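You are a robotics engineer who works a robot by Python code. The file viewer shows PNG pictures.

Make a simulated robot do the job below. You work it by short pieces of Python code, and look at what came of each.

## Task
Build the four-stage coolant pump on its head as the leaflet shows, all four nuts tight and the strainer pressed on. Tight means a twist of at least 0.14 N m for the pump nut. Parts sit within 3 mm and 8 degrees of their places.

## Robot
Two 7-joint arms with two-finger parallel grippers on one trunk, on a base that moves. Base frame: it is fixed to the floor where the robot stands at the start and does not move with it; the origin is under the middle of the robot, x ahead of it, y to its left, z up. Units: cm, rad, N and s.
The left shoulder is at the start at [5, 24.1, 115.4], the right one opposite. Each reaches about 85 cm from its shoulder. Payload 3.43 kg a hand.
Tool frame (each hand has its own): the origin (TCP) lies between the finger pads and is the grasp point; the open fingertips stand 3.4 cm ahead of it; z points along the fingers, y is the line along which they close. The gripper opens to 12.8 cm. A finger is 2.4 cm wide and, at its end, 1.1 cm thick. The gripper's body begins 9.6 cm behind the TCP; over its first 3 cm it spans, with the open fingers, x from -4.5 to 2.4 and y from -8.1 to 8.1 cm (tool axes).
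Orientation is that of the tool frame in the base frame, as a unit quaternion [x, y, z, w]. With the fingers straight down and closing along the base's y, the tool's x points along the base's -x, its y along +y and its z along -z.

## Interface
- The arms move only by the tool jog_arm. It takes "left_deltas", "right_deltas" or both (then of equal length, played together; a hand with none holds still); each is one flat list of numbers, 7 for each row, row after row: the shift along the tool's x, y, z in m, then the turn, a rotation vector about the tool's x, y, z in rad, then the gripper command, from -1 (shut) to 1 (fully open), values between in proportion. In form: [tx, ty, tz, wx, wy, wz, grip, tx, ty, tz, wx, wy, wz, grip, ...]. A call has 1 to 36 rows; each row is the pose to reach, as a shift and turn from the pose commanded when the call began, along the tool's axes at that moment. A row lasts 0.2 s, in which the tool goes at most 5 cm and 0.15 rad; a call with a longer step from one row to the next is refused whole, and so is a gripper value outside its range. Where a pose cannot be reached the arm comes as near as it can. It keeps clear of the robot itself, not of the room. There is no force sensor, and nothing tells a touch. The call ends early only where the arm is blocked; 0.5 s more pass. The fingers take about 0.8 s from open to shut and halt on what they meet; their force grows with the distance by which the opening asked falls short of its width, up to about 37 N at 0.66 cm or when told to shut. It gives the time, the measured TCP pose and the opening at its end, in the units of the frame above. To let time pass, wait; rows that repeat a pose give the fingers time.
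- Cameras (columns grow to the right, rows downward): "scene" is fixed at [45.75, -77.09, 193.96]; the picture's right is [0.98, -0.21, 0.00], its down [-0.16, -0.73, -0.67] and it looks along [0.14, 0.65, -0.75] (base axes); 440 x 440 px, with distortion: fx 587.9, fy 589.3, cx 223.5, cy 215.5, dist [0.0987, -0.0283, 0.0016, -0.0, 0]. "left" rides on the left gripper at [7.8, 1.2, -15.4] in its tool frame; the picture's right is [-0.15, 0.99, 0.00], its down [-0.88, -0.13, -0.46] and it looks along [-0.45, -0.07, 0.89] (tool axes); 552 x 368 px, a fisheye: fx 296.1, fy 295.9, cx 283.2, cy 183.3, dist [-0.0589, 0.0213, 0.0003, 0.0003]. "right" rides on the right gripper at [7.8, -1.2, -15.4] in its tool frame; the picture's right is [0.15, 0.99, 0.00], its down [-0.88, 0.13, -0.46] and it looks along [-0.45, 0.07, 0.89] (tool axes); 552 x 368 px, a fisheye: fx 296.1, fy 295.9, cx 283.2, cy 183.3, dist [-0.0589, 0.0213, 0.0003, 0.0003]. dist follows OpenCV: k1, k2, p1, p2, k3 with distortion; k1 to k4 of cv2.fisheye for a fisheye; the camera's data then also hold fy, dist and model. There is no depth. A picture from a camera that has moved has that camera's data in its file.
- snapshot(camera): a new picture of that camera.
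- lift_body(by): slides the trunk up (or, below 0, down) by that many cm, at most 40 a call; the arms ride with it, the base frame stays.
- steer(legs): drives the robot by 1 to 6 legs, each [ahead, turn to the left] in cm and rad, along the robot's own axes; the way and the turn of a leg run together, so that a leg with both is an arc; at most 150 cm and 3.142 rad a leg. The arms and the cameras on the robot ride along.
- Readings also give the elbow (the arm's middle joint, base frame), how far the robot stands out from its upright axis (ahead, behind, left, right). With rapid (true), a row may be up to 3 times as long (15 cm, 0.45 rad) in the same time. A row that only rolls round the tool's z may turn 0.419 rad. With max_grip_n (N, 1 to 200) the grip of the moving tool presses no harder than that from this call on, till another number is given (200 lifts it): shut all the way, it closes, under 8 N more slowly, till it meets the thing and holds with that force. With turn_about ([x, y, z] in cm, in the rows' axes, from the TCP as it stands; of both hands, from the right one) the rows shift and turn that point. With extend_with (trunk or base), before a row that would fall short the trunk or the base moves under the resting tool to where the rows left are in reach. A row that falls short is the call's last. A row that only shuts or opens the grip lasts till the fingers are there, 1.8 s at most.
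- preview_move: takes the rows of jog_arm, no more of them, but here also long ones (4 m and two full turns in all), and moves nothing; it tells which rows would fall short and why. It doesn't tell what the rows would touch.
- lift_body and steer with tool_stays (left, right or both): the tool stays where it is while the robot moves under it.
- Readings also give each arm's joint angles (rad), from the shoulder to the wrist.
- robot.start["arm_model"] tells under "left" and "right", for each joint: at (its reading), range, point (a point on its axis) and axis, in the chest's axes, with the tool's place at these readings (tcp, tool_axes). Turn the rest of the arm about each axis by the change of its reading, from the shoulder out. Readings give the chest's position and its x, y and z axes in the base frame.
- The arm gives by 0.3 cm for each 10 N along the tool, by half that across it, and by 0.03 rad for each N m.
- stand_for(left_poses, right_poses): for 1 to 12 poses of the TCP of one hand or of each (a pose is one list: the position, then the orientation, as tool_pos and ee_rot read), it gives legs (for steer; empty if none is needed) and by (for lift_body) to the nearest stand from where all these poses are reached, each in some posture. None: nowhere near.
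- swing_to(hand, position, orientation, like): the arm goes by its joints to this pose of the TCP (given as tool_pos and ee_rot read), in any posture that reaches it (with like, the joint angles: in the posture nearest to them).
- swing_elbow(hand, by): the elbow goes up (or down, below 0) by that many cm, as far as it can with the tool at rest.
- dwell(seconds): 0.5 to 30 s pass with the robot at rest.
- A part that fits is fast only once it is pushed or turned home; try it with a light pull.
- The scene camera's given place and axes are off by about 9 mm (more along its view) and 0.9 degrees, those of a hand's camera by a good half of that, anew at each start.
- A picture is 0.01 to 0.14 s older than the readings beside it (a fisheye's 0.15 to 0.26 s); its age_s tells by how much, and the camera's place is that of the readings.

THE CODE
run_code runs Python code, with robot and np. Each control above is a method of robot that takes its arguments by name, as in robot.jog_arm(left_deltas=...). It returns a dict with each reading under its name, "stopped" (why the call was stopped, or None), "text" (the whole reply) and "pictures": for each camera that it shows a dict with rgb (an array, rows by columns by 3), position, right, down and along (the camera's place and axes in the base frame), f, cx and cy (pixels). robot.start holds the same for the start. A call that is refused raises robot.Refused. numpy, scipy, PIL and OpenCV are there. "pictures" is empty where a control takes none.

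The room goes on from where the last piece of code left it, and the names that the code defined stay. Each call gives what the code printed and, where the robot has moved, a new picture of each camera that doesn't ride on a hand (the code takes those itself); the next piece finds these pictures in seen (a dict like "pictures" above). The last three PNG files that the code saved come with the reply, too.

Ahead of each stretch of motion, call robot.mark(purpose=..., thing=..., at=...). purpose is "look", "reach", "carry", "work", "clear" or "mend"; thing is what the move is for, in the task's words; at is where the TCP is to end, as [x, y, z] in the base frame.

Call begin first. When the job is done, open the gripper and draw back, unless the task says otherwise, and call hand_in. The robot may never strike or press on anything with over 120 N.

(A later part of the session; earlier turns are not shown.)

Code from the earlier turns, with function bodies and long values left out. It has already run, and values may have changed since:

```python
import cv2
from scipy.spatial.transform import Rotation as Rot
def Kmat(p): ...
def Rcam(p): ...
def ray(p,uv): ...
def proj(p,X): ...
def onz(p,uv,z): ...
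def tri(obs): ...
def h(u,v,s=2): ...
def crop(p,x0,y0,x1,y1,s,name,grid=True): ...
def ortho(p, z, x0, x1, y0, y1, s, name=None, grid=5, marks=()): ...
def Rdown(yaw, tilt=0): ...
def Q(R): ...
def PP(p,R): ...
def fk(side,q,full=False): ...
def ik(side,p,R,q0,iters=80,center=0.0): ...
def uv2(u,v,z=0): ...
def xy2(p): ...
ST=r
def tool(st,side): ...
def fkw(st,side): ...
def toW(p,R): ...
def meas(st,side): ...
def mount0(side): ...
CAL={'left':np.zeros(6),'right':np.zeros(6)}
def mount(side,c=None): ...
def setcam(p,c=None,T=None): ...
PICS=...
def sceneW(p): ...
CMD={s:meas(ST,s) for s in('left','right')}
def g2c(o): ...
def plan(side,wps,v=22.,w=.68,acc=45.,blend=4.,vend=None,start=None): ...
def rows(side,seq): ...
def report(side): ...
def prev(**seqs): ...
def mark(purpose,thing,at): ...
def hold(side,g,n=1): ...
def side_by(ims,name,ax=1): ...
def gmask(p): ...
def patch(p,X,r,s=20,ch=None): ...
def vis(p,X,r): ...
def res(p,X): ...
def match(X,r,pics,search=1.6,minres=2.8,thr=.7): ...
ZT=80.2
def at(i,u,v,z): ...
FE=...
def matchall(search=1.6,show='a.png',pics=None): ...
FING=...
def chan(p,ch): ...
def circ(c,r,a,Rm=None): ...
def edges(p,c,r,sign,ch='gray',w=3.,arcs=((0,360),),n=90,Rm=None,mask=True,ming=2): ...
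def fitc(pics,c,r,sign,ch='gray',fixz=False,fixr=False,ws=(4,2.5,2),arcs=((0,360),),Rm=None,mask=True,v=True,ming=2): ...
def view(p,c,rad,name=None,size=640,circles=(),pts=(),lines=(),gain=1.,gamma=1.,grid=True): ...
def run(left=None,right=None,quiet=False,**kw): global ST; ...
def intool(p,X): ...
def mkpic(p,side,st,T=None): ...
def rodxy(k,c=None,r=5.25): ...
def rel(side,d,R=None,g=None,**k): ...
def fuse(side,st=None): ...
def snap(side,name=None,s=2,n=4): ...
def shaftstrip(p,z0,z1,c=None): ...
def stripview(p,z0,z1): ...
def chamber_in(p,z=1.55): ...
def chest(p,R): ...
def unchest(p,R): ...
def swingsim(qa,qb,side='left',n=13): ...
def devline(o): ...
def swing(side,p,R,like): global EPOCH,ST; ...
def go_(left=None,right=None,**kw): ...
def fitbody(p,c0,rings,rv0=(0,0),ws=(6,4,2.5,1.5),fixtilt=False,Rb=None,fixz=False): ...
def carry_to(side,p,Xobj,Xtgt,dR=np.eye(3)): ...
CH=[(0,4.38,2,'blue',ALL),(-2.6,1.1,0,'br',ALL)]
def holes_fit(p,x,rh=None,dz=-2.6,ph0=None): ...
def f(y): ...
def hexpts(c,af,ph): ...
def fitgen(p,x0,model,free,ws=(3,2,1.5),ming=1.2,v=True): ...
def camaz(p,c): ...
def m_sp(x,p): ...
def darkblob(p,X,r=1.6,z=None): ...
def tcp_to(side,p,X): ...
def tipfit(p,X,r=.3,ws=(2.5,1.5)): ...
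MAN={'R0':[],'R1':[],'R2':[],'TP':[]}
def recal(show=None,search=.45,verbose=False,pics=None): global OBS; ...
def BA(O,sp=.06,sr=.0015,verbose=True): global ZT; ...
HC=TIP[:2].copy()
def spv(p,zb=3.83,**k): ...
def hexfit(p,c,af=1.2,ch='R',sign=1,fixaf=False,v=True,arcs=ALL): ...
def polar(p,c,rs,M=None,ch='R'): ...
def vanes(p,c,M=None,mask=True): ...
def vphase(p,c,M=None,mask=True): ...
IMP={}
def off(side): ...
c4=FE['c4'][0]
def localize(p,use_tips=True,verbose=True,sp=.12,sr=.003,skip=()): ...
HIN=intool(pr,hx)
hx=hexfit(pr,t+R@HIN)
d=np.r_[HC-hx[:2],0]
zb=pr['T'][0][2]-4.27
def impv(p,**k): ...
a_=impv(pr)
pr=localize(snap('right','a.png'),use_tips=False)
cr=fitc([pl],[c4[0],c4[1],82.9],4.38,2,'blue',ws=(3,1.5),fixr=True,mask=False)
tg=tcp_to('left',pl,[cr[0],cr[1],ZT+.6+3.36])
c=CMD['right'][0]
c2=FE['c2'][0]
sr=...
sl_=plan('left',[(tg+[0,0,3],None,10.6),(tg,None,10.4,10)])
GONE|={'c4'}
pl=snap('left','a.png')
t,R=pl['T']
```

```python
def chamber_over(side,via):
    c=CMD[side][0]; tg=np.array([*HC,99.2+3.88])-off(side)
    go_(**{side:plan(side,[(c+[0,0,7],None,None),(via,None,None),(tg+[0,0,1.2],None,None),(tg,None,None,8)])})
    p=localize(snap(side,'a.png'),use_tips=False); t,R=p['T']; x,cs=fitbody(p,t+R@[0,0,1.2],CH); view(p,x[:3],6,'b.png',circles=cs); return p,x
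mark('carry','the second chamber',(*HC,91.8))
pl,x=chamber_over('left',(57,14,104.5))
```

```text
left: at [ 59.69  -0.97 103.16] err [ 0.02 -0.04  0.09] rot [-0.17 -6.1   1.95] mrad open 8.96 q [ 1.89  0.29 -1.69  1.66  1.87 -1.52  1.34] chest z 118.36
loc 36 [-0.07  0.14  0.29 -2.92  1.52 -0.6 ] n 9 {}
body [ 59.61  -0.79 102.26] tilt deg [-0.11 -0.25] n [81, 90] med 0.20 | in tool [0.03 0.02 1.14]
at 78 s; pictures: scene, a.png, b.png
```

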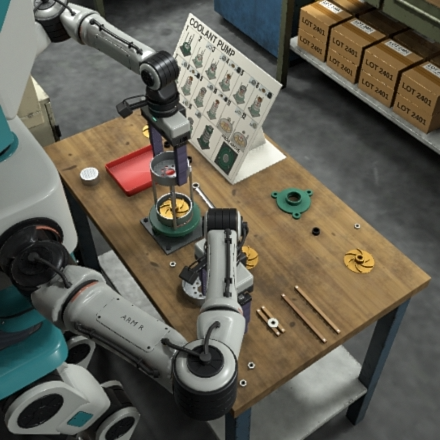

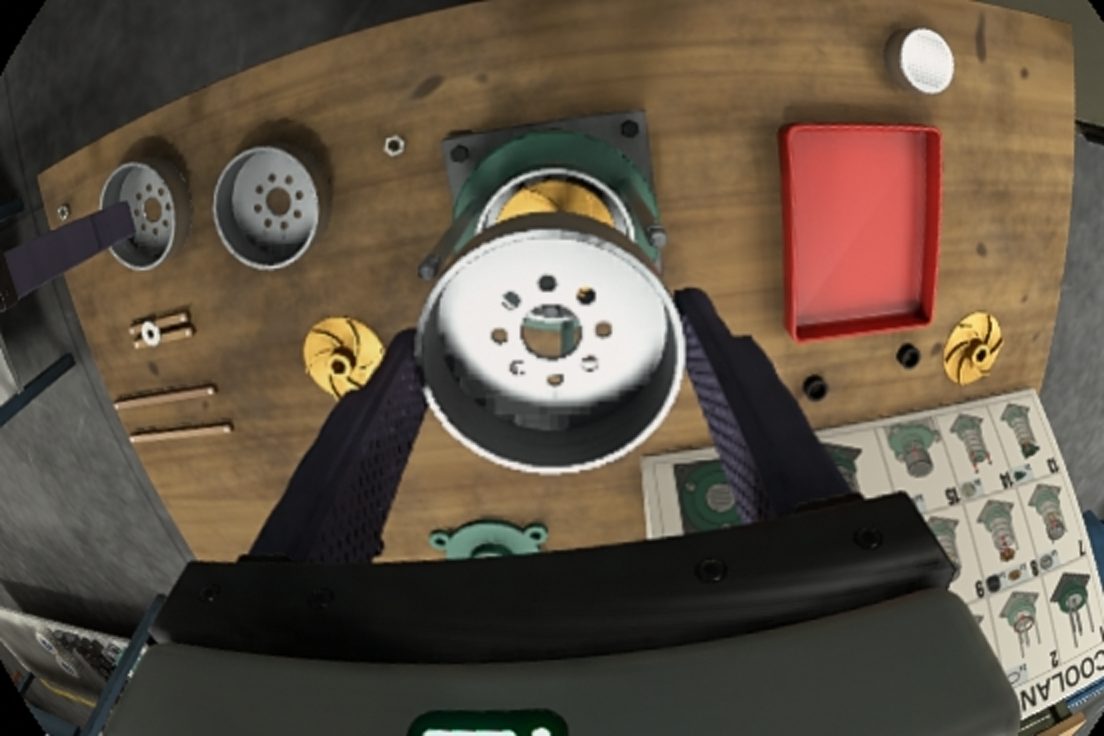

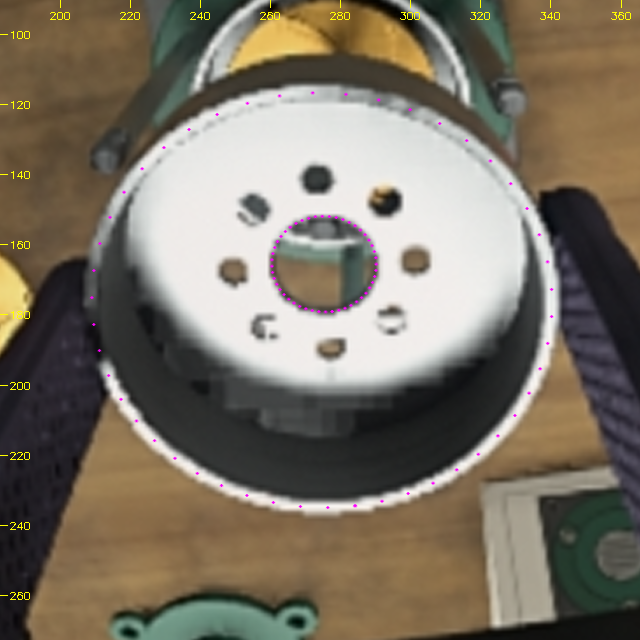

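```python
t0=ST['t']; ST=robot.dwell(seconds=.5); print(t0,ST['t']); report('left')
p2=localize(snap('left'),use_tips=False)
g=lambda q:q['rgb'].astype(np.float32).mean(2)
for (x0,y0,x1,y1) in((380,50,480,180),(90,50,170,140)):
    print(cv2.phaseCorrelate(g(pl)[y0:y1,x0:x1],g(p2)[y0:y1,x0:x1],cv2.createHanningWindow((x1-x0,y1-y0),cv2.CV_32F)))
print(pl['T'][0],p2['T'][0])
```

```text
77.6 78.1
left: at [ 59.69  -0.93 103.13] err [0.01 0.   0.06] rot [-0.66 -3.83  2.71] mrad open 8.96 q [ 1.89  0.3  -1.69  1.66  1.87 -1.52  1.34] chest z 118.35
loc 37 [ 0.01  0.   -0.06 -0.6   0.33 -1.11] n 13 {}
((2.566053212924544, 1.5914347282165124), 0.8800091078016493)
((-0.9940021104724863, 0.07972089512679759), 1.027788327799903)
[ 59.63  -0.8  103.4 ] [ 59.71  -0.92 103.04]
at 78 s; pictures: scene
```

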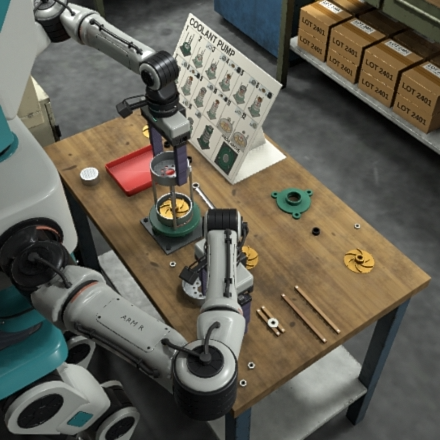

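```python
import inspect
FRESH={0,1,5,8,12,13,15,21,23,27,28,30,34,35,37}
_src=None
def BA(O,verbose=True):
    global ZT
    names=list(O); ids=sorted({o[0] for n in names for o in O[n]}|{f[0] for f in FING})
    x=np.r_[CAL['left'],CAL['right'],ZT,3.4,1.2,.1,np.zeros(6*len(ids)),np.concatenate([FE[n][0] for n in names])]
    k0=16+6*len(ids); by={i:[(j,o[1]) for j,n in enumerate(names) for o in O[n] if o[0]==i] for i in ids}
    kn=[j for j,n in enumerate(names) if n[0]=='k']; hi=[names.index(n) for n in('R0','R1','R2','TP')]; z0=np.array([FE[n][0][2] for n in names])
    def cam(i,c,d):
        p=PICS[i]; T=(p['T0'][0]+d[:3],Rot.from_rotvec(d[3:]).as_matrix()@p['T0'][1]); return dict(setcam(p,c,T),T=T)
    def ci(i): return np.arange(6)+(0 if PICS[i]['side']=='left' else 6)
    def prior(x):
        X=x[k0:].reshape(-1,3); r=X[hi[:3]]; d=np.linalg.norm(r-np.roll(r,1,0),axis=1); rf=[]
        for i,sx,sy,uv in FING:
            C=cam(i,x[ci(i)],np.zeros(6)); T=C['T']; rf.append((proj(C,T[0]+T[1]@np.array([x[14]*sx,sy*(PICS[i]['open']/2+x[15]),x[13]]))[0]-uv)/.7)
        return np.concatenate(rf+[x[:12]/np.tile([.6,.6,.6,.007,.007,.007],2),[(x[13]-3.4)/.06,(x[14]-1.2)/.06,x[15]/.08],(X[kn,2]-x[12])/.01,(X[:,2]-z0)/1.5,(r[:,2]-r[:,2].mean())/.005,(d-d.mean())/.005,(X[hi[3],:2]-r[:,:2].mean(0))/.005])
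    pidx=np.r_[0:16,k0:len(x)]; ps=np.concatenate([[.05]*3+[.002]*3 if i in FRESH else [.3]*3+[.008]*3 for i in ids])
    for it in range(14):
        H=np.zeros((len(x),)*2); g=np.zeros(len(x)); RES={}; X=x[k0:].reshape(-1,3); sc=[4,2,1,.7][it] if it<4 else .5
        for a,i in enumerate(ids):
            if not by[i]: continue
            js=np.array([b[0] for b in by[i]]); uv=np.array([b[1] for b in by[i]]); ix=np.r_[ci(i),16+6*a+np.arange(6)]; y=x[ix]
            C=cam(i,y[:6],y[6:]); u0=proj(C,X[js]); e=u0-uv; RES[i]=dict(zip([names[j] for j in js],np.linalg.norm(e,axis=1)))
            J=np.zeros((len(js),2,len(x)))
            for k in range(12): y2=y.copy(); y2[k]+=1e-5; J[:,:,ix[k]]=(proj(cam(i,y2[:6],y2[6:]),X[js])-u0)/1e-5
            for k in range(3): J[np.arange(len(js)),:,k0+3*js+k]=(proj(C,X[js]+np.eye(3)[k]*1e-5)-u0)/1e-5
            w=np.repeat(1/(1+(e**2).sum(1)/sc**2)/.25**2,2); J=J.reshape(-1,len(x)); H+=(J.T*w)@J; g+=(J.T*w)@e.ravel()
        r0=prior(x); J=np.zeros((len(r0),len(x)))
        for k in pidx: x2=x.copy(); x2[k]+=1e-5; J[:,k]=(prior(x2)-r0)/1e-5
        H+=J.T@J; g+=J.T@r0; ii=np.arange(16,k0); H[ii,ii]+=1/ps**2; g[ii]+=x[ii]/ps**2
        x=x-np.linalg.solve(H,g)
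    CAL['left']=x[:6].copy();CAL['right']=x[6:12].copy();ZT=x[12]
    for i,p in enumerate(PICS):
        p.update(cam(i,x[ci(i)],x[16+6*ids.index(i):][:6]) if i in ids else setcam(p)); p.pop('gm',None)
    for j,n in enumerate(names): FE[n]=(x[k0+3*j:k0+3*j+3].copy(),FE[n][1])
    if verbose:
        sd=np.sqrt(np.diag(np.linalg.inv(H))); m=np.tile([1,1,1,1000,1000,1000],2); print('cal',x[:12]*m);print('sd ',sd[:12]*m);print('ZT,fing',x[12:16])
        for a,i in enumerate(ids): print(i,'F' if i in FRESH else ' ',x[16+6*a:22+6*a]*m[:6],len(RES.get(i,{})),{n:round(float(v),1) for n,v in RES.get(i,{}).items() if v>.7})
    return x
for n,i in(('R0',31),('R1',31),('R2',31),('R1',32),('R2',32),('R0',32)): MAN[n].append((i,tipfit(PICS[i],FE[n][0])[0],1))
for n,uv in(('R1',h(843,491)),('R2',h(345,436))): MAN[n].append((34,tipfit(PICS[34],onz(PICS[34],uv,98.3))[0],1))
for n in('c3','c4','i2','k3'): FE.pop(n,None)
# re-seed every patch on its blob centre is not needed: the patches only have to be the same in all pictures
recal(); recal(verbose=True)
ROD=np.array([FE[n][0] for n in('R0','R1','R2')]); TIP=FE['TP'][0]; HC=TIP[:2].copy(); print(np.round(ROD,3).tolist(),np.round(TIP,3).tolist(),np.linalg.norm(ROD-np.roll(ROD,1,0),axis=1))
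```

```text
cal [ 0.62  0.73 -0.61 -1.14  5.03  5.1   0.49 -0.24  0.1   1.24  3.42 -3.09]
sd  [0.06 0.04 0.09 1.14 1.52 1.06 0.05 0.03 0.1  1.16 1.57 1.13]
ZT,fing [79.95  3.39  1.16  0.08]
0 F [ 0.01 -0.01 -0.01 -0.07 -0.63  0.4 ] 7 {'k2': 0.9}
1 F [ 0.02  0.04  0.01  2.48 -2.02  1.55] 12 {}
2   [-0.04 -0.04  0.09  1.78  0.32 -0.63] 8 {'b1': 1.3, 'R0': 1.5}
3   [-0.08  0.03  0.1   1.67  0.42 -0.03] 21 {}
4   [-0.27 -0.01 -0.05 -3.56  4.33  0.19] 4 {}
5 F [-0.03  0.01  0.   -0.6   1.41 -0.01] 4 {}
6   [-0.05  0.01 -0.05  2.   -0.01  0.88] 8 {'k1': 0.9}
7   [-0.04 -0.06 -0.04 -0.6  -1.13 -1.13] 7 {}
8 F [-0.03 -0.04 -0.04 -0.52 -0.53 -1.1 ] 7 {}
9   [ 0.07 -0.03  0.02 -5.    6.43 -1.2 ] 18 {'k6': 1.9}
10   [-0.05 -0.08  0.03 -0.01  0.22 -0.05] 9 {}
11   [-0.02 -0.01  0.36 -0.48  2.18 -0.08] 7 {}
12 F [-0.01 -0.02  0.05 -1.38  0.48  0.62] 7 {'k2': 1.1}
13 F [ 0.03  0.01  0.    0.04 -0.18  0.2 ] 1 {}
14   [ 0.03  0.05  0.07 -6.   -1.68  0.51] 7 {}
15 F [ 0.02 -0.    0.   -0.07 -0.13  0.26] 1 {}
16   [-0.04  0.04  0.02 -0.37 -0.54 -0.78] 14 {}
17   [-0.01  0.07 -0.03  0.94  1.15  0.69] 15 {'k2': 2.6}
18   [  0.04   0.02  -0.03  -2.01 -16.08  -0.89] 14 {'k2': 1.3, 'b1': 1.6}
19   [ 0.01 -0.    0.27 -1.67  0.09  0.52] 10 {}
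20   [-0.02  0.01  0.5  -0.93 -0.93  0.51] 9 {}
21 F [ 0.01  0.01 -0.03 -0.37  0.33  0.16] 9 {}
22   [-0.03 -0.02 -0.04  0.56  0.31  0.49] 4 {}
23 F [-0.01 -0.    0.01 -0.19  0.28 -0.11] 2 {}
24   [-0.07  0.02  0.26  0.1  -1.68  0.62] 15 {}
25   [-0.04  0.03  0.24 -0.63 -1.36 -1.88] 12 {}
26   [-0.07  0.02  0.6   2.13  3.12  0.03] 8 {}
27 F [-0.02 -0.01 -0.06  1.38 -0.39  0.7 ] 8 {}
28 F [ 0.02  0.02 -0.01  0.56 -0.27  0.22] 5 {}
29   [ 0.02 -0.11  0.15 -4.6  -0.5   0.18] 1 {}
30 F [ 0.01  0.02 -0.    0.06 -0.14 -1.34] 5 {}
31   [0.06 0.1  0.23 0.33 1.03 0.9 ] 16 {}
32   [-0.03  0.06  0.41  0.08 -2.73  0.91] 16 {}
33   [ 0.03  0.01  0.62 -1.69  2.08  0.5 ] 6 {}
34 F [ 0.02 -0.04 -0.05 -0.76  0.    0.7 ] 9 {}
36   [-0.05  0.09  0.61  1.92  3.62 -0.55] 12 {}
37 F [-0.01  0.01  0.   -0.4   0.29 -0.83] 13 {'k2': 2.6}
[[64.984, -0.967, 98.184], [57.203, 3.634, 98.186], [57.11, -5.406, 98.186]] [59.766, -0.912, 97.565] [9.04 9.04 9.04]
at 78 s; pictures: none, as the robot has not moved
```

```python
def look(side,name=None,tips=False,wait=True,**k):
    global ST
    if wait: ST=robot.dwell(seconds=.5)
    p=snap(side,name); FRESH.add(p['id']); return localize(p,use_tips=tips,sp=.06,sr=.002,**k)
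def rimfit(p,z): return fitc([p],[*HC,z],4.38,2,'blue',ws=(3,2),fixr=True,arcs=((-50,-15),(15,50),(130,230)),mask=False)
r1=rimfit(PICS[34],87.8); r1b=fitc([PICS[27]],[*HC,87.8],4.38,2,'blue',ws=(3,2),fixr=True,arcs=((-70,-45),(45,70),(100,260)),mask=False)
p=PICS[37]; t,R=p['T']; x,cs=fitbody(p,t+R@[0,0,1.2],CH)
q=PICS[35]; x35,_=fitbody(q,q['T'][0]+q['T'][1]@[0,0,1.2],CH); print('height',x35[2]-ZT)
```

```text
circle [59.781, -0.909, 87.738, 4.38] n [33] med 0.1
circle [59.776, -0.93, 87.872, 4.38] n [30] med 0.07
body [ 59.77  -0.92 101.7 ] tilt deg [ 0.01 -0.17] n [82, 89] med 0.19 | in tool [-0.07 -0.01  1.41]
body [51.15 38.93 82.56] tilt deg [-0.07 -0.28] n [84, 90] med 0.11 | in tool [-0.07 -0.01  1.42]
height 2.6093025331341266
at 78 s; pictures: none, as the robot has not moved
```

```python
def chamber_down(side,p,x,k,hgt):
    t=p['T'][0]; d=np.r_[HC-x[:2],85.0+2.8*k+hgt-.03-t[2]]; c=CMD[side][0]; print('d',d)
    go_(**{side:plan(side,[(c+[d[0],d[1],-1],None,None,8),(c+d+[0,0,1],None,None,12),(c+d,None,None,4)],blend=.4)})
    mark('clear','the chamber',(*HC,104))
    go_(**{side:hold(side,10.)})
    p=look(side,'a.png',wait=False); t,R=p['T']
    x=fitc([p],[*HC,87.7+2.8*k],4.38,2,'blue',ws=(3,2),fixr=True,mask=False); print('in tool',intool(p,x)); view(p,x[:3],6.5,'b.png',circles=[x]); return p
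pl=chamber_down('left',p,x,1,q['T'][0][2]-ZT)
```

```text
d [  0.     0.01 -11.3 ]
left: at [59.71 -1.03 92.07] err [ 0.03 -0.1   0.31] rot [-1.45 -3.13  1.5 ] mrad open 8.96 q [ 1.71  0.28 -1.82  1.69  1.68 -1.35  1.38] chest z 118.32
left: at [59.66 -0.97 91.75] err [-0.02 -0.05 -0.02] rot [-3.46 -1.89  1.71] mrad open 9.95 q [ 1.71  0.28 -1.82  1.7   1.68 -1.34  1.38] chest z 118.19
loc 38 [-0.03  0.02  0.04 -0.92  0.18 -0.68] n 7 {}
circle [59.788, -0.97, 90.556, 4.38] n [80] med 0.1
in tool [-0.13 -0.05  1.26]
at 81 s; pictures: scene, a.png, b.png
```

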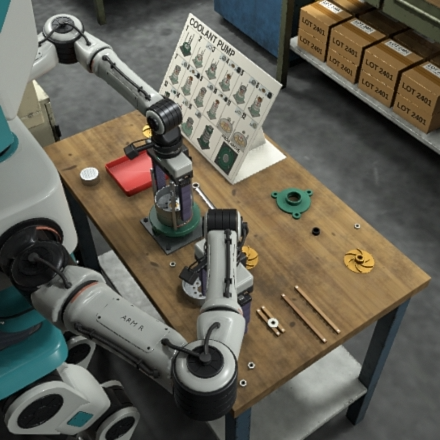

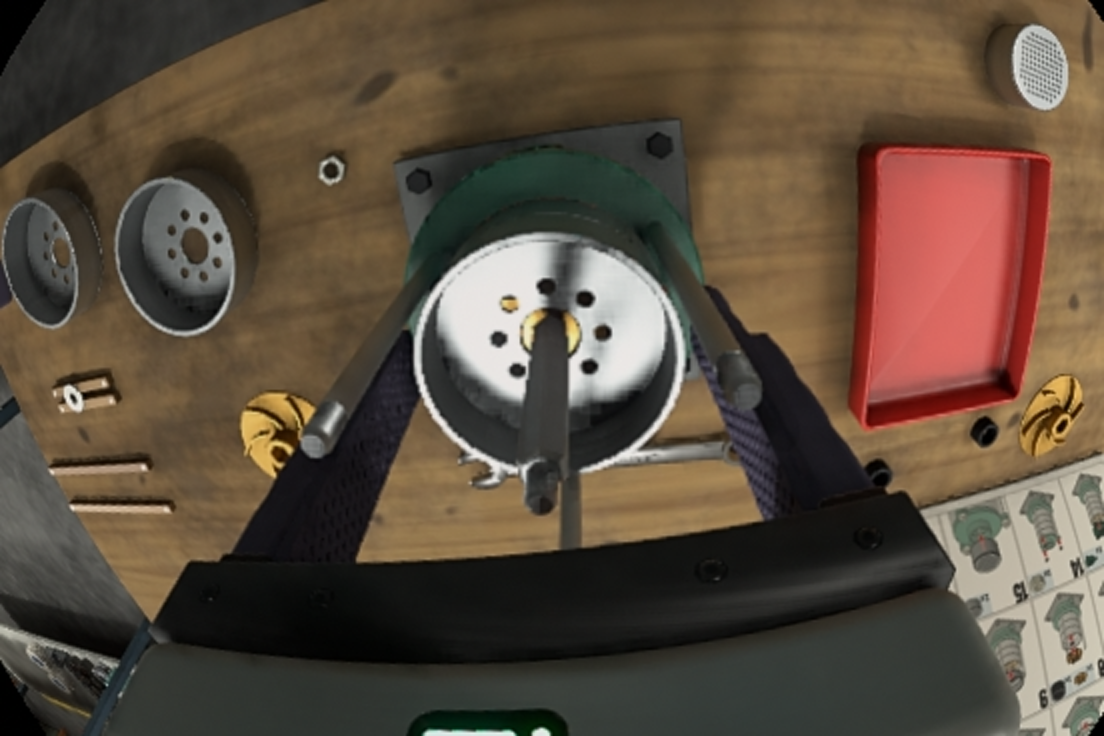

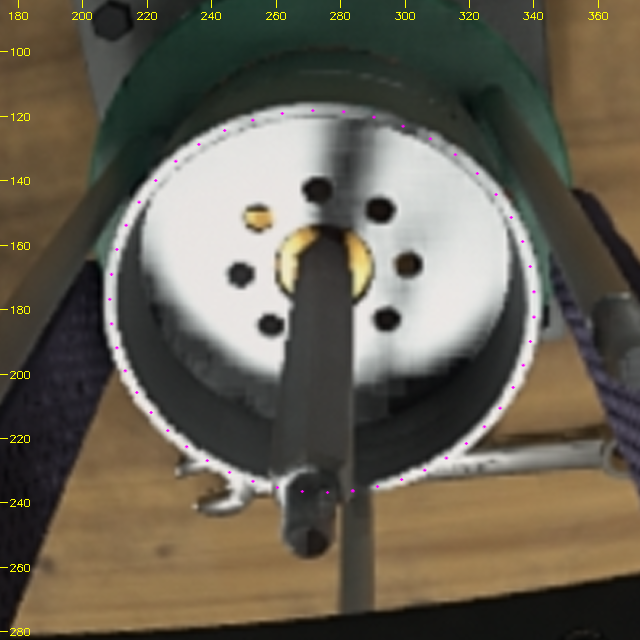

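```python
Z0=85.17
SP={}
for n,seed,ids in(('sp2',onz(PICS[37],h(815,388),80.55),(37,23,22,30,34)),('sp1',onz(PICS[37],h(909,356),80.55),(37,5,23,22,38)),('sp4',onz(PICS[14],h(625,427),80.55),(14,31,22,3))):
    ps=[PICS[i] for i in ids if vis(PICS[i],seed,1.2) and res(PICS[i],seed)>2.5]
    bs=[darkblob(q,seed,z=ZT+.58) for q in ps]; print(n,[(q['id'],np.round(b[:2],2).tolist()) for q,b in zip(ps,bs)])
    b=np.median(bs,0); SP[n]=fitgen(ps,[b[0],b[1],ZT,1.0,1.0,.7],m_sp,[0,1],ws=(2,1.5))[:3]
```

```text
sp2 [(23, [75.62, 17.32]), (22, [76.06, 18.04])]
fit [75.905, 17.785, 79.949, 1.0, 1.0, 0.7] n [38, 38, 1, 34] med 0.12
sp1 [(37, [74.22, 26.86]), (5, [74.24, 26.84]), (23, [74.25, 26.76]), (22, [74.24, 26.76])]
fit [74.288, 26.897, 79.949, 1.0, 1.0, 0.7] n [38, 38, 0, 32] med 0.34
sp4 [(22, [87.01, -22.91]), (3, [87.33, -23.31])]
fit [87.259, -23.411, 79.949, 1.0, 1.0, 0.7] n [38, 38, 15, 22] med 0.40
at 81 s; pictures: none, as the robot has not moved
```

```python
ims=[]
for i in(37,23,22,38,34):
    ims.append(view(PICS[i],SP['sp2']+[0,0,.6],2.5,size=300,gain=1.5,circles=[[*SP['sp2'],.95],[*(SP['sp2']+[0,0,1.15]),.95]]))
ims2=[view(PICS[i],SP['sp4']+[0,0,.6],2.5,size=300,gain=1.5,circles=[[*SP['sp4'],.95],[*(SP['sp4']+[0,0,1.15]),.95]]) for i in(14,31,22,3,23)]
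side_by([side_by(ims,None),side_by(ims2,None)],'a.png',0);
```

```text
at 81 s; pictures: a.png
```

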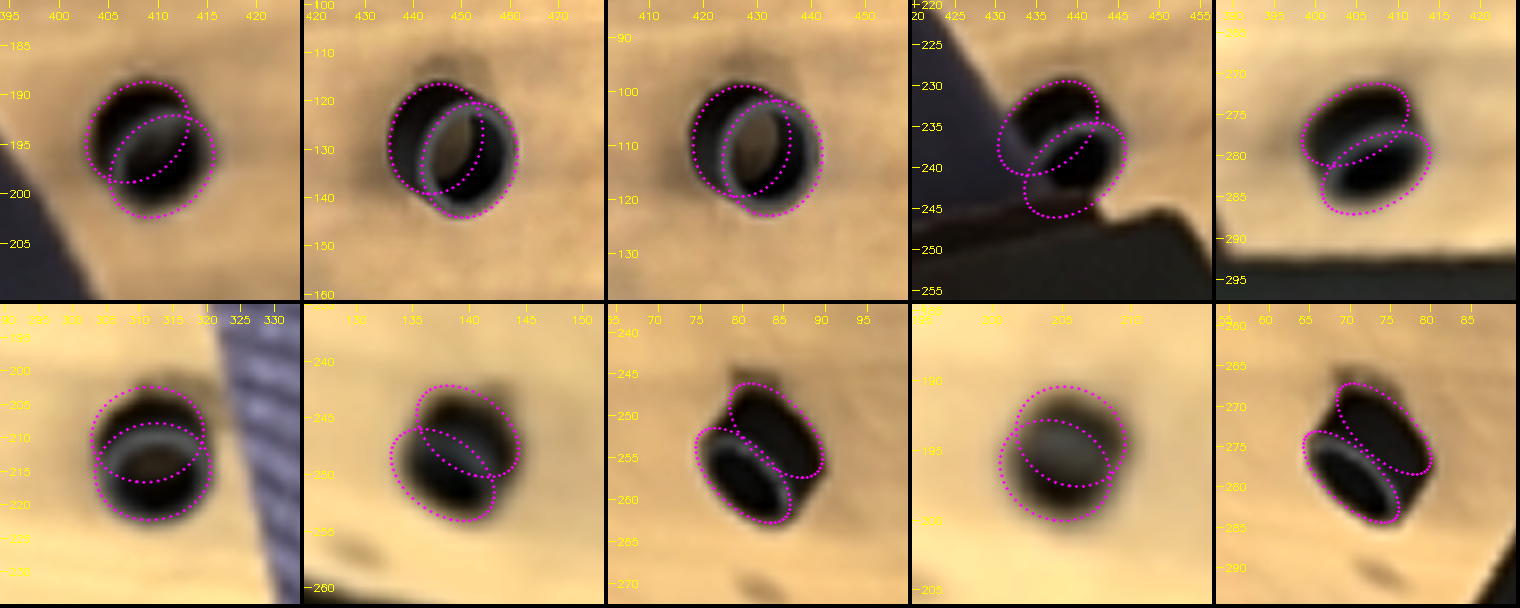

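```python
def rise(side,g=None):
    c=CMD[side][0]; return [((c[0],c[1],102.),None,g,16),((c[0],c[1],105),None,g)]
def grab_sleeve(side,X,pre,R=None):
    tg=np.array([X[0],X[1],ZT+.5+3.39])-off(side); mark('reach','a sleeve',tg)
    go_(**{side:plan(side,pre+[(tg+[0,0,11],Rdown(0) if R is None else R,4.),(tg+[0,0,1.6],None,3.5),(tg,None,3.3,7)],blend=3)},max_grip_n=200)
    go_(**{side:hold(side,0)},max_grip_n=18)
    p=look(side,wait=False); return sleeve_in(p,p['T'][0][2]-ZT)+(p,)
def sleeve_in(p,zb,name='b.png'):
    t,R=p['T']; b=t+R@[0,0,zb]
    def m(x,p):
        c=x[:3]; a=camaz(p,c); return [(c,.97,1,'R',((a-55,a+55),)),(c+[0,0,1.12],.97,1,'R',((a+130,a+230),)),(c,.71,-1,'R',((a+125,a+235),))]
    x=fitgen(p,b,m,[0,1],ws=(2.5,1.5)); s=intool(p,x); print('sleeve in tool',s)
    view(p,x+[0,0,.6],2.4,name,gain=2,gamma=.7,circles=[[*x,.95],[*(x+[0,0,1.15]),.95]],size=500); return s,
SIN,pl=grab_sleeve('left',SP['sp2'],rise('left',10.))
```

```text
left: at [75.9  17.85 83.82] err [0.02 0.07 0.01] rot [-3.84 -1.7  -3.45] mrad open 3.37 q [ 1.48  0.45 -1.79  1.04  1.64 -1.31  0.59] chest z 117.94
left: at [75.87 17.84 83.76] err [-0.01  0.06 -0.05] rot [-3.06 -1.88 -3.44] mrad open 1.89 q [ 1.48  0.45 -1.79  1.04  1.64 -1.31  0.59] chest z 117.94
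loc 39 [ 0.02  0.01 -0.01 -0.47 -0.27  0.29] n 3 {}
fit [75.89, 17.819, 79.949] n [28, 25, 28] med 0.11
sleeve in tool [0.03 0.01 3.84]
at 86 s; pictures: scene, b.png
```

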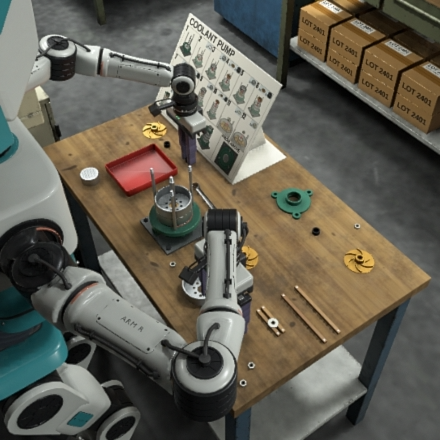

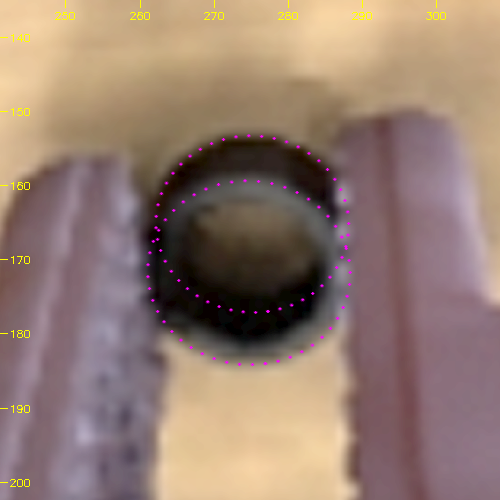

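```python
def over_tip(side,IN,via,R=None,zb=98.1,lift=7):
    """bring the held point IN (tool frame) to just above the shaft tip"""
    c=CMD[side][0]; R=CMD[side][1] if R is None else R; tg=np.array([*HC,zb])-R@IN-off(side)
    go_(**{side:plan(side,[(c+[0,0,lift],None,None),(via,R,None),(tg+[0,0,2.],None,None),(tg,None,None,6)],blend=3)})
    p=look(side,'a.png',tips=True); b=p['T'][0]+p['T'][1]@IN; print('held point',b,'axis',HC); return p,b
mark('carry','the second sleeve',(*HC,91.8))
pl,b=over_tip('left',SIN,(66,7,104))
t,R=pl['T']; view(pl,b+[0,0,.6],2.4,'b.png',gain=2,gamma=.7,circles=[[*b,.95],[*(b+[0,0,1.15]),.95]],size=500);
```

```text
left: at [ 59.79  -0.89 101.83] err [ 0.02  0.04 -0.09] rot [-2.96 -2.44 -4.78] mrad open 1.91 q [ 1.87  0.3  -1.71  1.67  1.85 -1.5   1.33] chest z 118.05
loc 40 [-0.03  0.06 -0.04  0.21 -0.73  0.7 ] n 16 {'k2': [-0.2, 0.7], 'R0': [0.1, -0.0], 'R1': [-0.0, -0.1], 'R2': [0.0, -0.0]}
held point [59.75 -0.84 98.02] axis [59.77 -0.91]
at 89 s; pictures: scene, a.png, b.png
```

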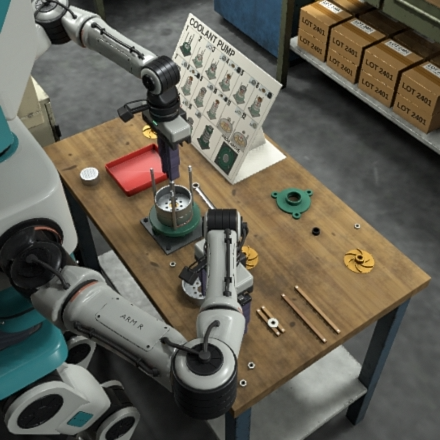

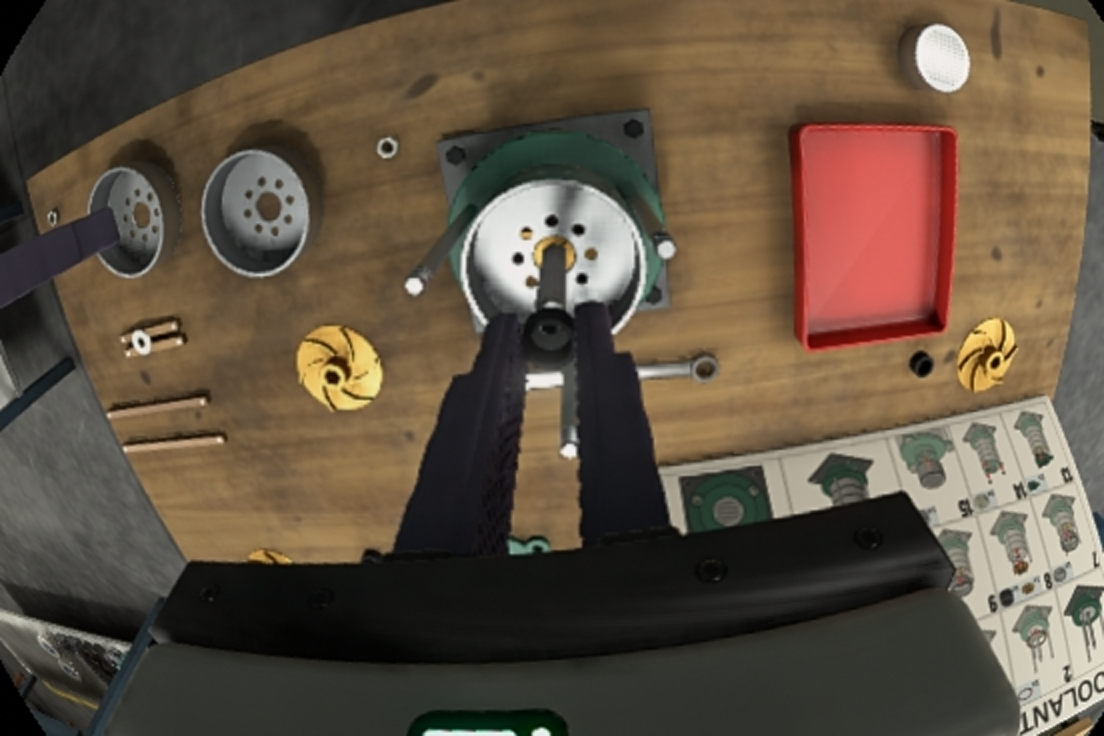

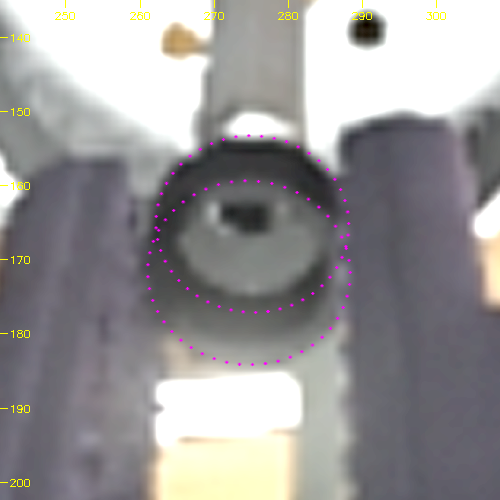

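```python
def thread_down(side,b,zseat,opening,thing,dR=None):
    c=CMD[side][0]; d=np.r_[HC-b[:2],0]; dz=lambda z:np.array([0,0,z-b[2]]); R=None if dR is None else dR@CMD[side][1]
    w=[(c+d+dz(b[2]-.4),R,None,3),(c+d+dz(max(95.6,zseat+.3)),None,None,3.5)]
    if zseat<94.2: w+=[(c+d+dz(zseat+.8),None,None,10)]
    go_(**{side:plan(side,w+[(c+d+dz(zseat+.03),None,None,4)],blend=.2)})
    e=meas(ST,side)[0]-CMD[side][0]-off(side)
    if e[2]>.4: raise RuntimeError('held up')
    mark('clear',thing,(*HC,104)); go_(**{side:hold(side,opening)})
    return look(side,'a.png',wait=False)
pl=thread_down('left',b,Z0+2.8,3.0,'the second sleeve')
b=np.array([*HC,Z0+2.8]); view(pl,b+[0,0,.6],2.4,'b.png',gain=2,gamma=.7,circles=[[*b,.95],[*(b+[0,0,1.15]),.95]],size=500)
q=PICS[5]; hx=hexfit(q,[*IMP['i4'][:2],ZT+1.67]); print(vphase(q,[hx[0],hx[1],ZT+.47])-2.5); IMP['i4']=hx
for i in(37,40): hexfit(PICS[i],hx[:3])
```

```text
left: at [59.86 -0.94 91.92] err [0.07 0.07 0.01] rot [-3.17 -2.62 -3.08] mrad open 1.91 q [ 1.71  0.28 -1.82  1.68  1.68 -1.34  1.37] chest z 118.33
left: at [59.85 -0.95 91.9 ] err [ 0.07  0.06 -0.  ] rot [-2.87 -3.19 -3.31] mrad open 2.99 q [ 1.71  0.28 -1.82  1.69  1.68 -1.34  1.37] chest z 118.32
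loc 41 [-0.02 -0.01  0.02 -0.26 -0.05 -0.46] n 8 {}
hex [74.774, 34.861, 1.157] corner 20.9 n 90 med 0.010
20.93104294345757
hex [74.749, 34.826, 1.16] corner 17.3 n 90 med 0.014
hex [74.752, 34.806, 1.102] corner 11.8 n 90 med 0.019
at 92 s; pictures: scene, a.png, b.png
```

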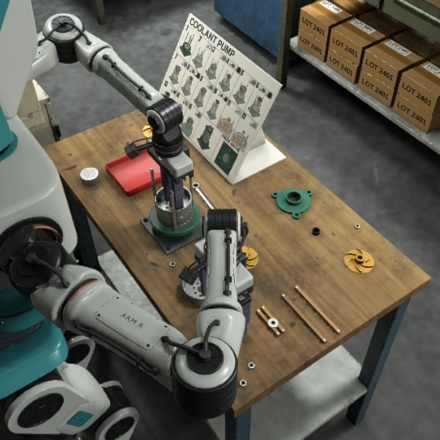

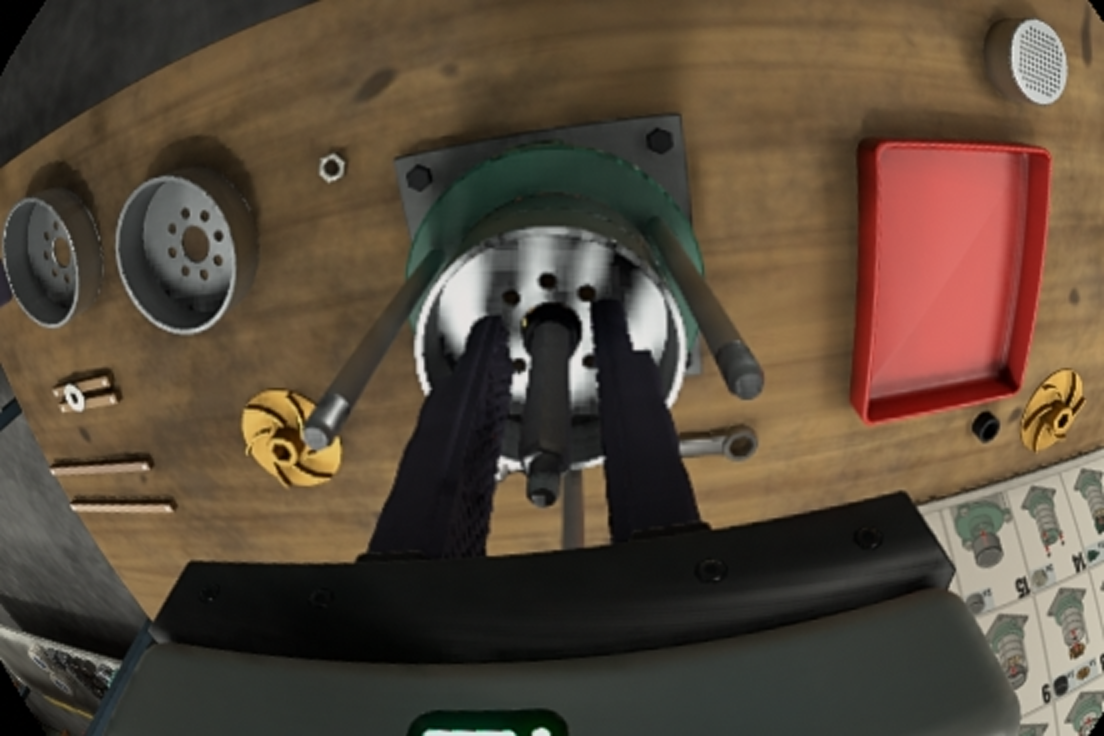

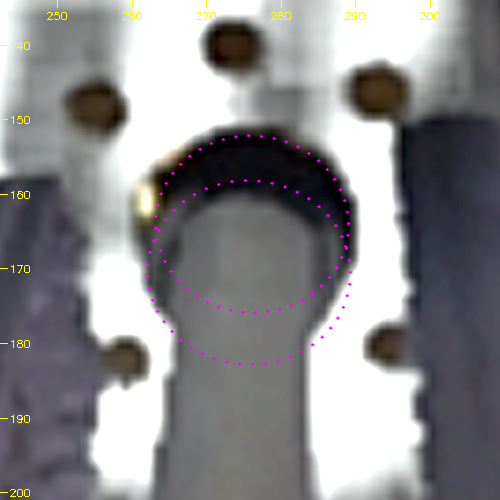

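```python
def grab_imp(side,X,ang,pre):
    tg=np.array([X[0],X[1],ZT+.92+3.39])-off(side); mark('reach','an impeller',tg)
    go_(**{side:plan(side,pre+[(tg+[0,0,11],Rdown(np.radians(ang+.5)),4.2),(tg+[0,0,1.6],None,3.8),(tg,None,3.6,7)],blend=3)},max_grip_n=200)
    go_(**{side:hold(side,0)},max_grip_n=25)
    p=look(side,wait=False); t,R=p['T']; hx=hexfit(p,[t[0],t[1],ZT+1.67]); H=intool(p,hx); print('hub top in tool',H)
    view(p,hx[:3],4.3,'b.png',size=600,lines=[hexpts(hx[:3],hx[3],np.radians(hx[4]))]); return H,p
GONE|={'i4'}
HIN,pl=grab_imp('left',IMP['i4'],20.9,rise('left',3.))
```

```text
left: at [74.69 34.91 84.28] err [-0.05  0.07  0.04] rot [-3.95  0.09  1.88] mrad open 3.61 q [ 1.51  0.74 -1.85  1.    1.72 -1.27  0.62] chest z 118.33
left: at [74.69 34.95 84.28] err [-0.05  0.1   0.04] rot [-2.02 -0.16  1.64] mrad open 2.11 q [ 1.51  0.74 -1.85  1.    1.71 -1.27  0.62] chest z 118.33
loc 42 [-0.06 -0.   -0.01 -0.11  0.22  0.43] n 1 {}
hex [74.776, 34.939, 1.237] corner 21.2 n 90 med 0.011
hub top in tool [-0.11  0.01  2.64]
at 98 s; pictures: scene, b.png
```

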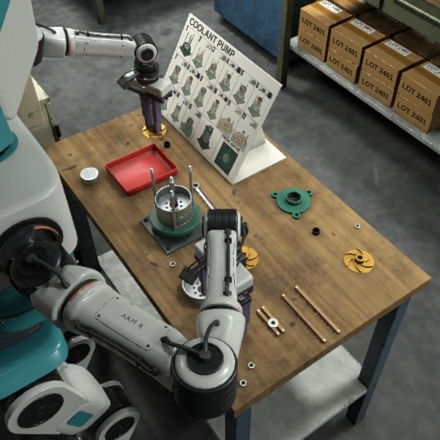

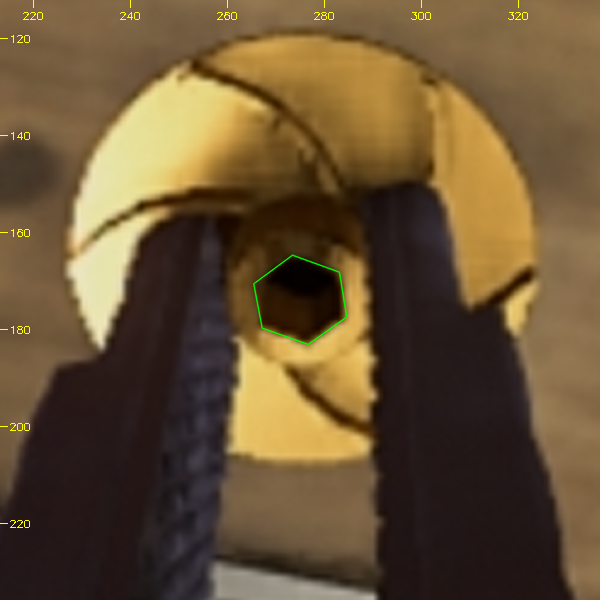

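```python
def imp_over(side,H,via):
    p,b=over_tip(side,H+[0,0,1.67],via,R=Rdown(0),zb=98.15); t,R=p['T']
    hx=hexfit(p,t+R@H); print('hub top in tool',intool(p,hx))
    view(p,hx[:3],4.3,'b.png',size=600,lines=[hexpts(hx[:3],hx[3],np.radians(hx[4]))],circles=[[*hx[:2],hx[2]-1.5,3.6]]); return p,b,hx
mark('carry','the second impeller',(*HC,93.4))
pl,b,hx=imp_over('left',HIN,(64,13,104.8))
```

```text
left: at [ 59.61  -0.95 102.5 ] err [-0.02 -0.    0.07] rot [ 1.88 -0.46 -0.09] mrad open 2.11 q [ 1.89  0.29 -1.7   1.66  1.87 -1.51  1.34] chest z 118.14
loc 43 [-0.06  0.02 -0.05 -0.32 -0.6  -0.43] n 14 {'k2': [-0.0, -1.0], 'R0': [-0.1, -0.1], 'R1': [0.1, 0.1], 'R2': [0.0, -0.1]}
held point [59.69 -0.91 98.12] axis [59.77 -0.91]
hex [59.694, -0.917, 1.225] corner -2.4 n 90 med 0.014
hub top in tool [-0.11  0.01  2.64]
at 102 s; pictures: scene, a.png, b.png
```

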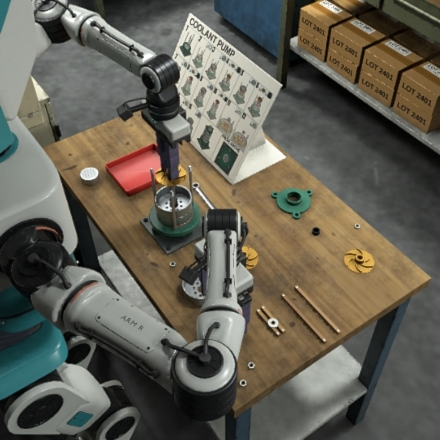

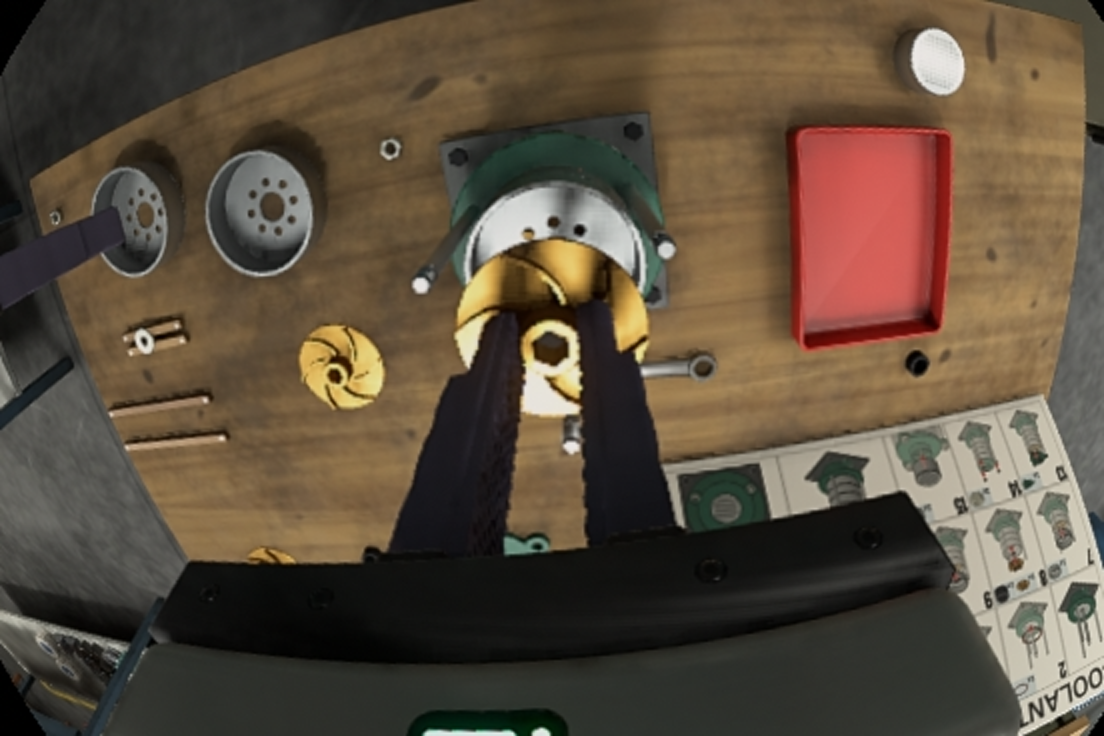

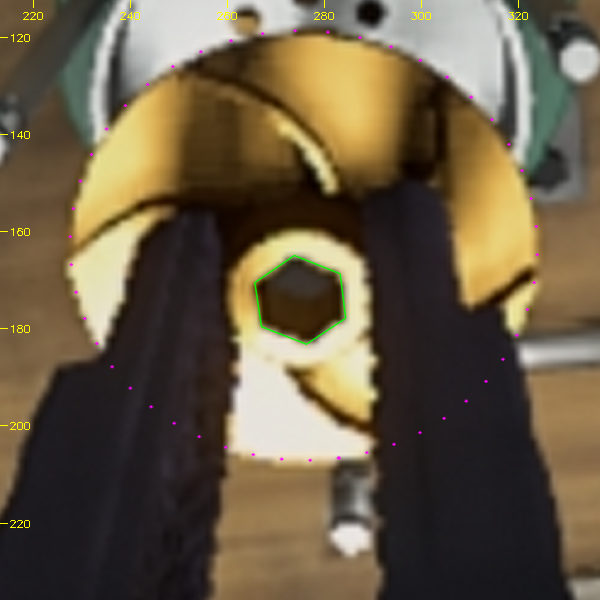

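```python
def Rz(deg): return Rot.from_euler('z',np.radians(deg)).as_matrix()
pl=thread_down('left',b,Z0+2.8+1.15,3.2,'the second impeller',dR=Rz(.7))
def seated_imp(p,k):
    c=np.array([*HC,Z0+2.8*(k+1)]); view(p,c,5.2,'b.png',size=600,circles=[[*c,1.07],[*HC,c[2]-1.5,3.6],[*c,4.48]])
seated_imp(pl,1)
pr=look('right','c.png',wait=False)
cr=fitc([pr],[c2[0],c2[1],82.6],4.38,2,'blue',ws=(4,1.5),fixr=True,mask=False)
hole=fitc([pr],[cr[0],cr[1],80.2],1.1,1,'blue',ws=(3,1.5),fixz=True,mask=False)
```

```text
left: at [59.63 -0.95 93.45] err [-0.07 -0.   -0.01] rot [0.17 2.5  0.01] mrad open 2.11 q [ 1.74  0.28 -1.81  1.69  1.72 -1.36  1.39] chest z 118.25
left: at [59.76 -0.82 93.41] err [ 0.06  0.13 -0.05] rot [-0.29 -1.24  1.12] mrad open 3.22 q [ 1.74  0.28 -1.81  1.69  1.71 -1.36  1.38] chest z 118.25
loc 44 [ 0.04  0.03 -0.01  0.63 -0.3   0.72] n 8 {}
loc 45 [ 0.05 -0.02  0.02  0.56  0.13  0.68] n 7 {'b1': [1.4, 0.7]}
circle [51.649, -33.486, 82.414, 4.38] n [76] med 0.09
circle [51.519, -33.513, 80.2, 1.093] n [90] med 0.05
at 105 s; pictures: scene, a.png, b.png, c.png
```

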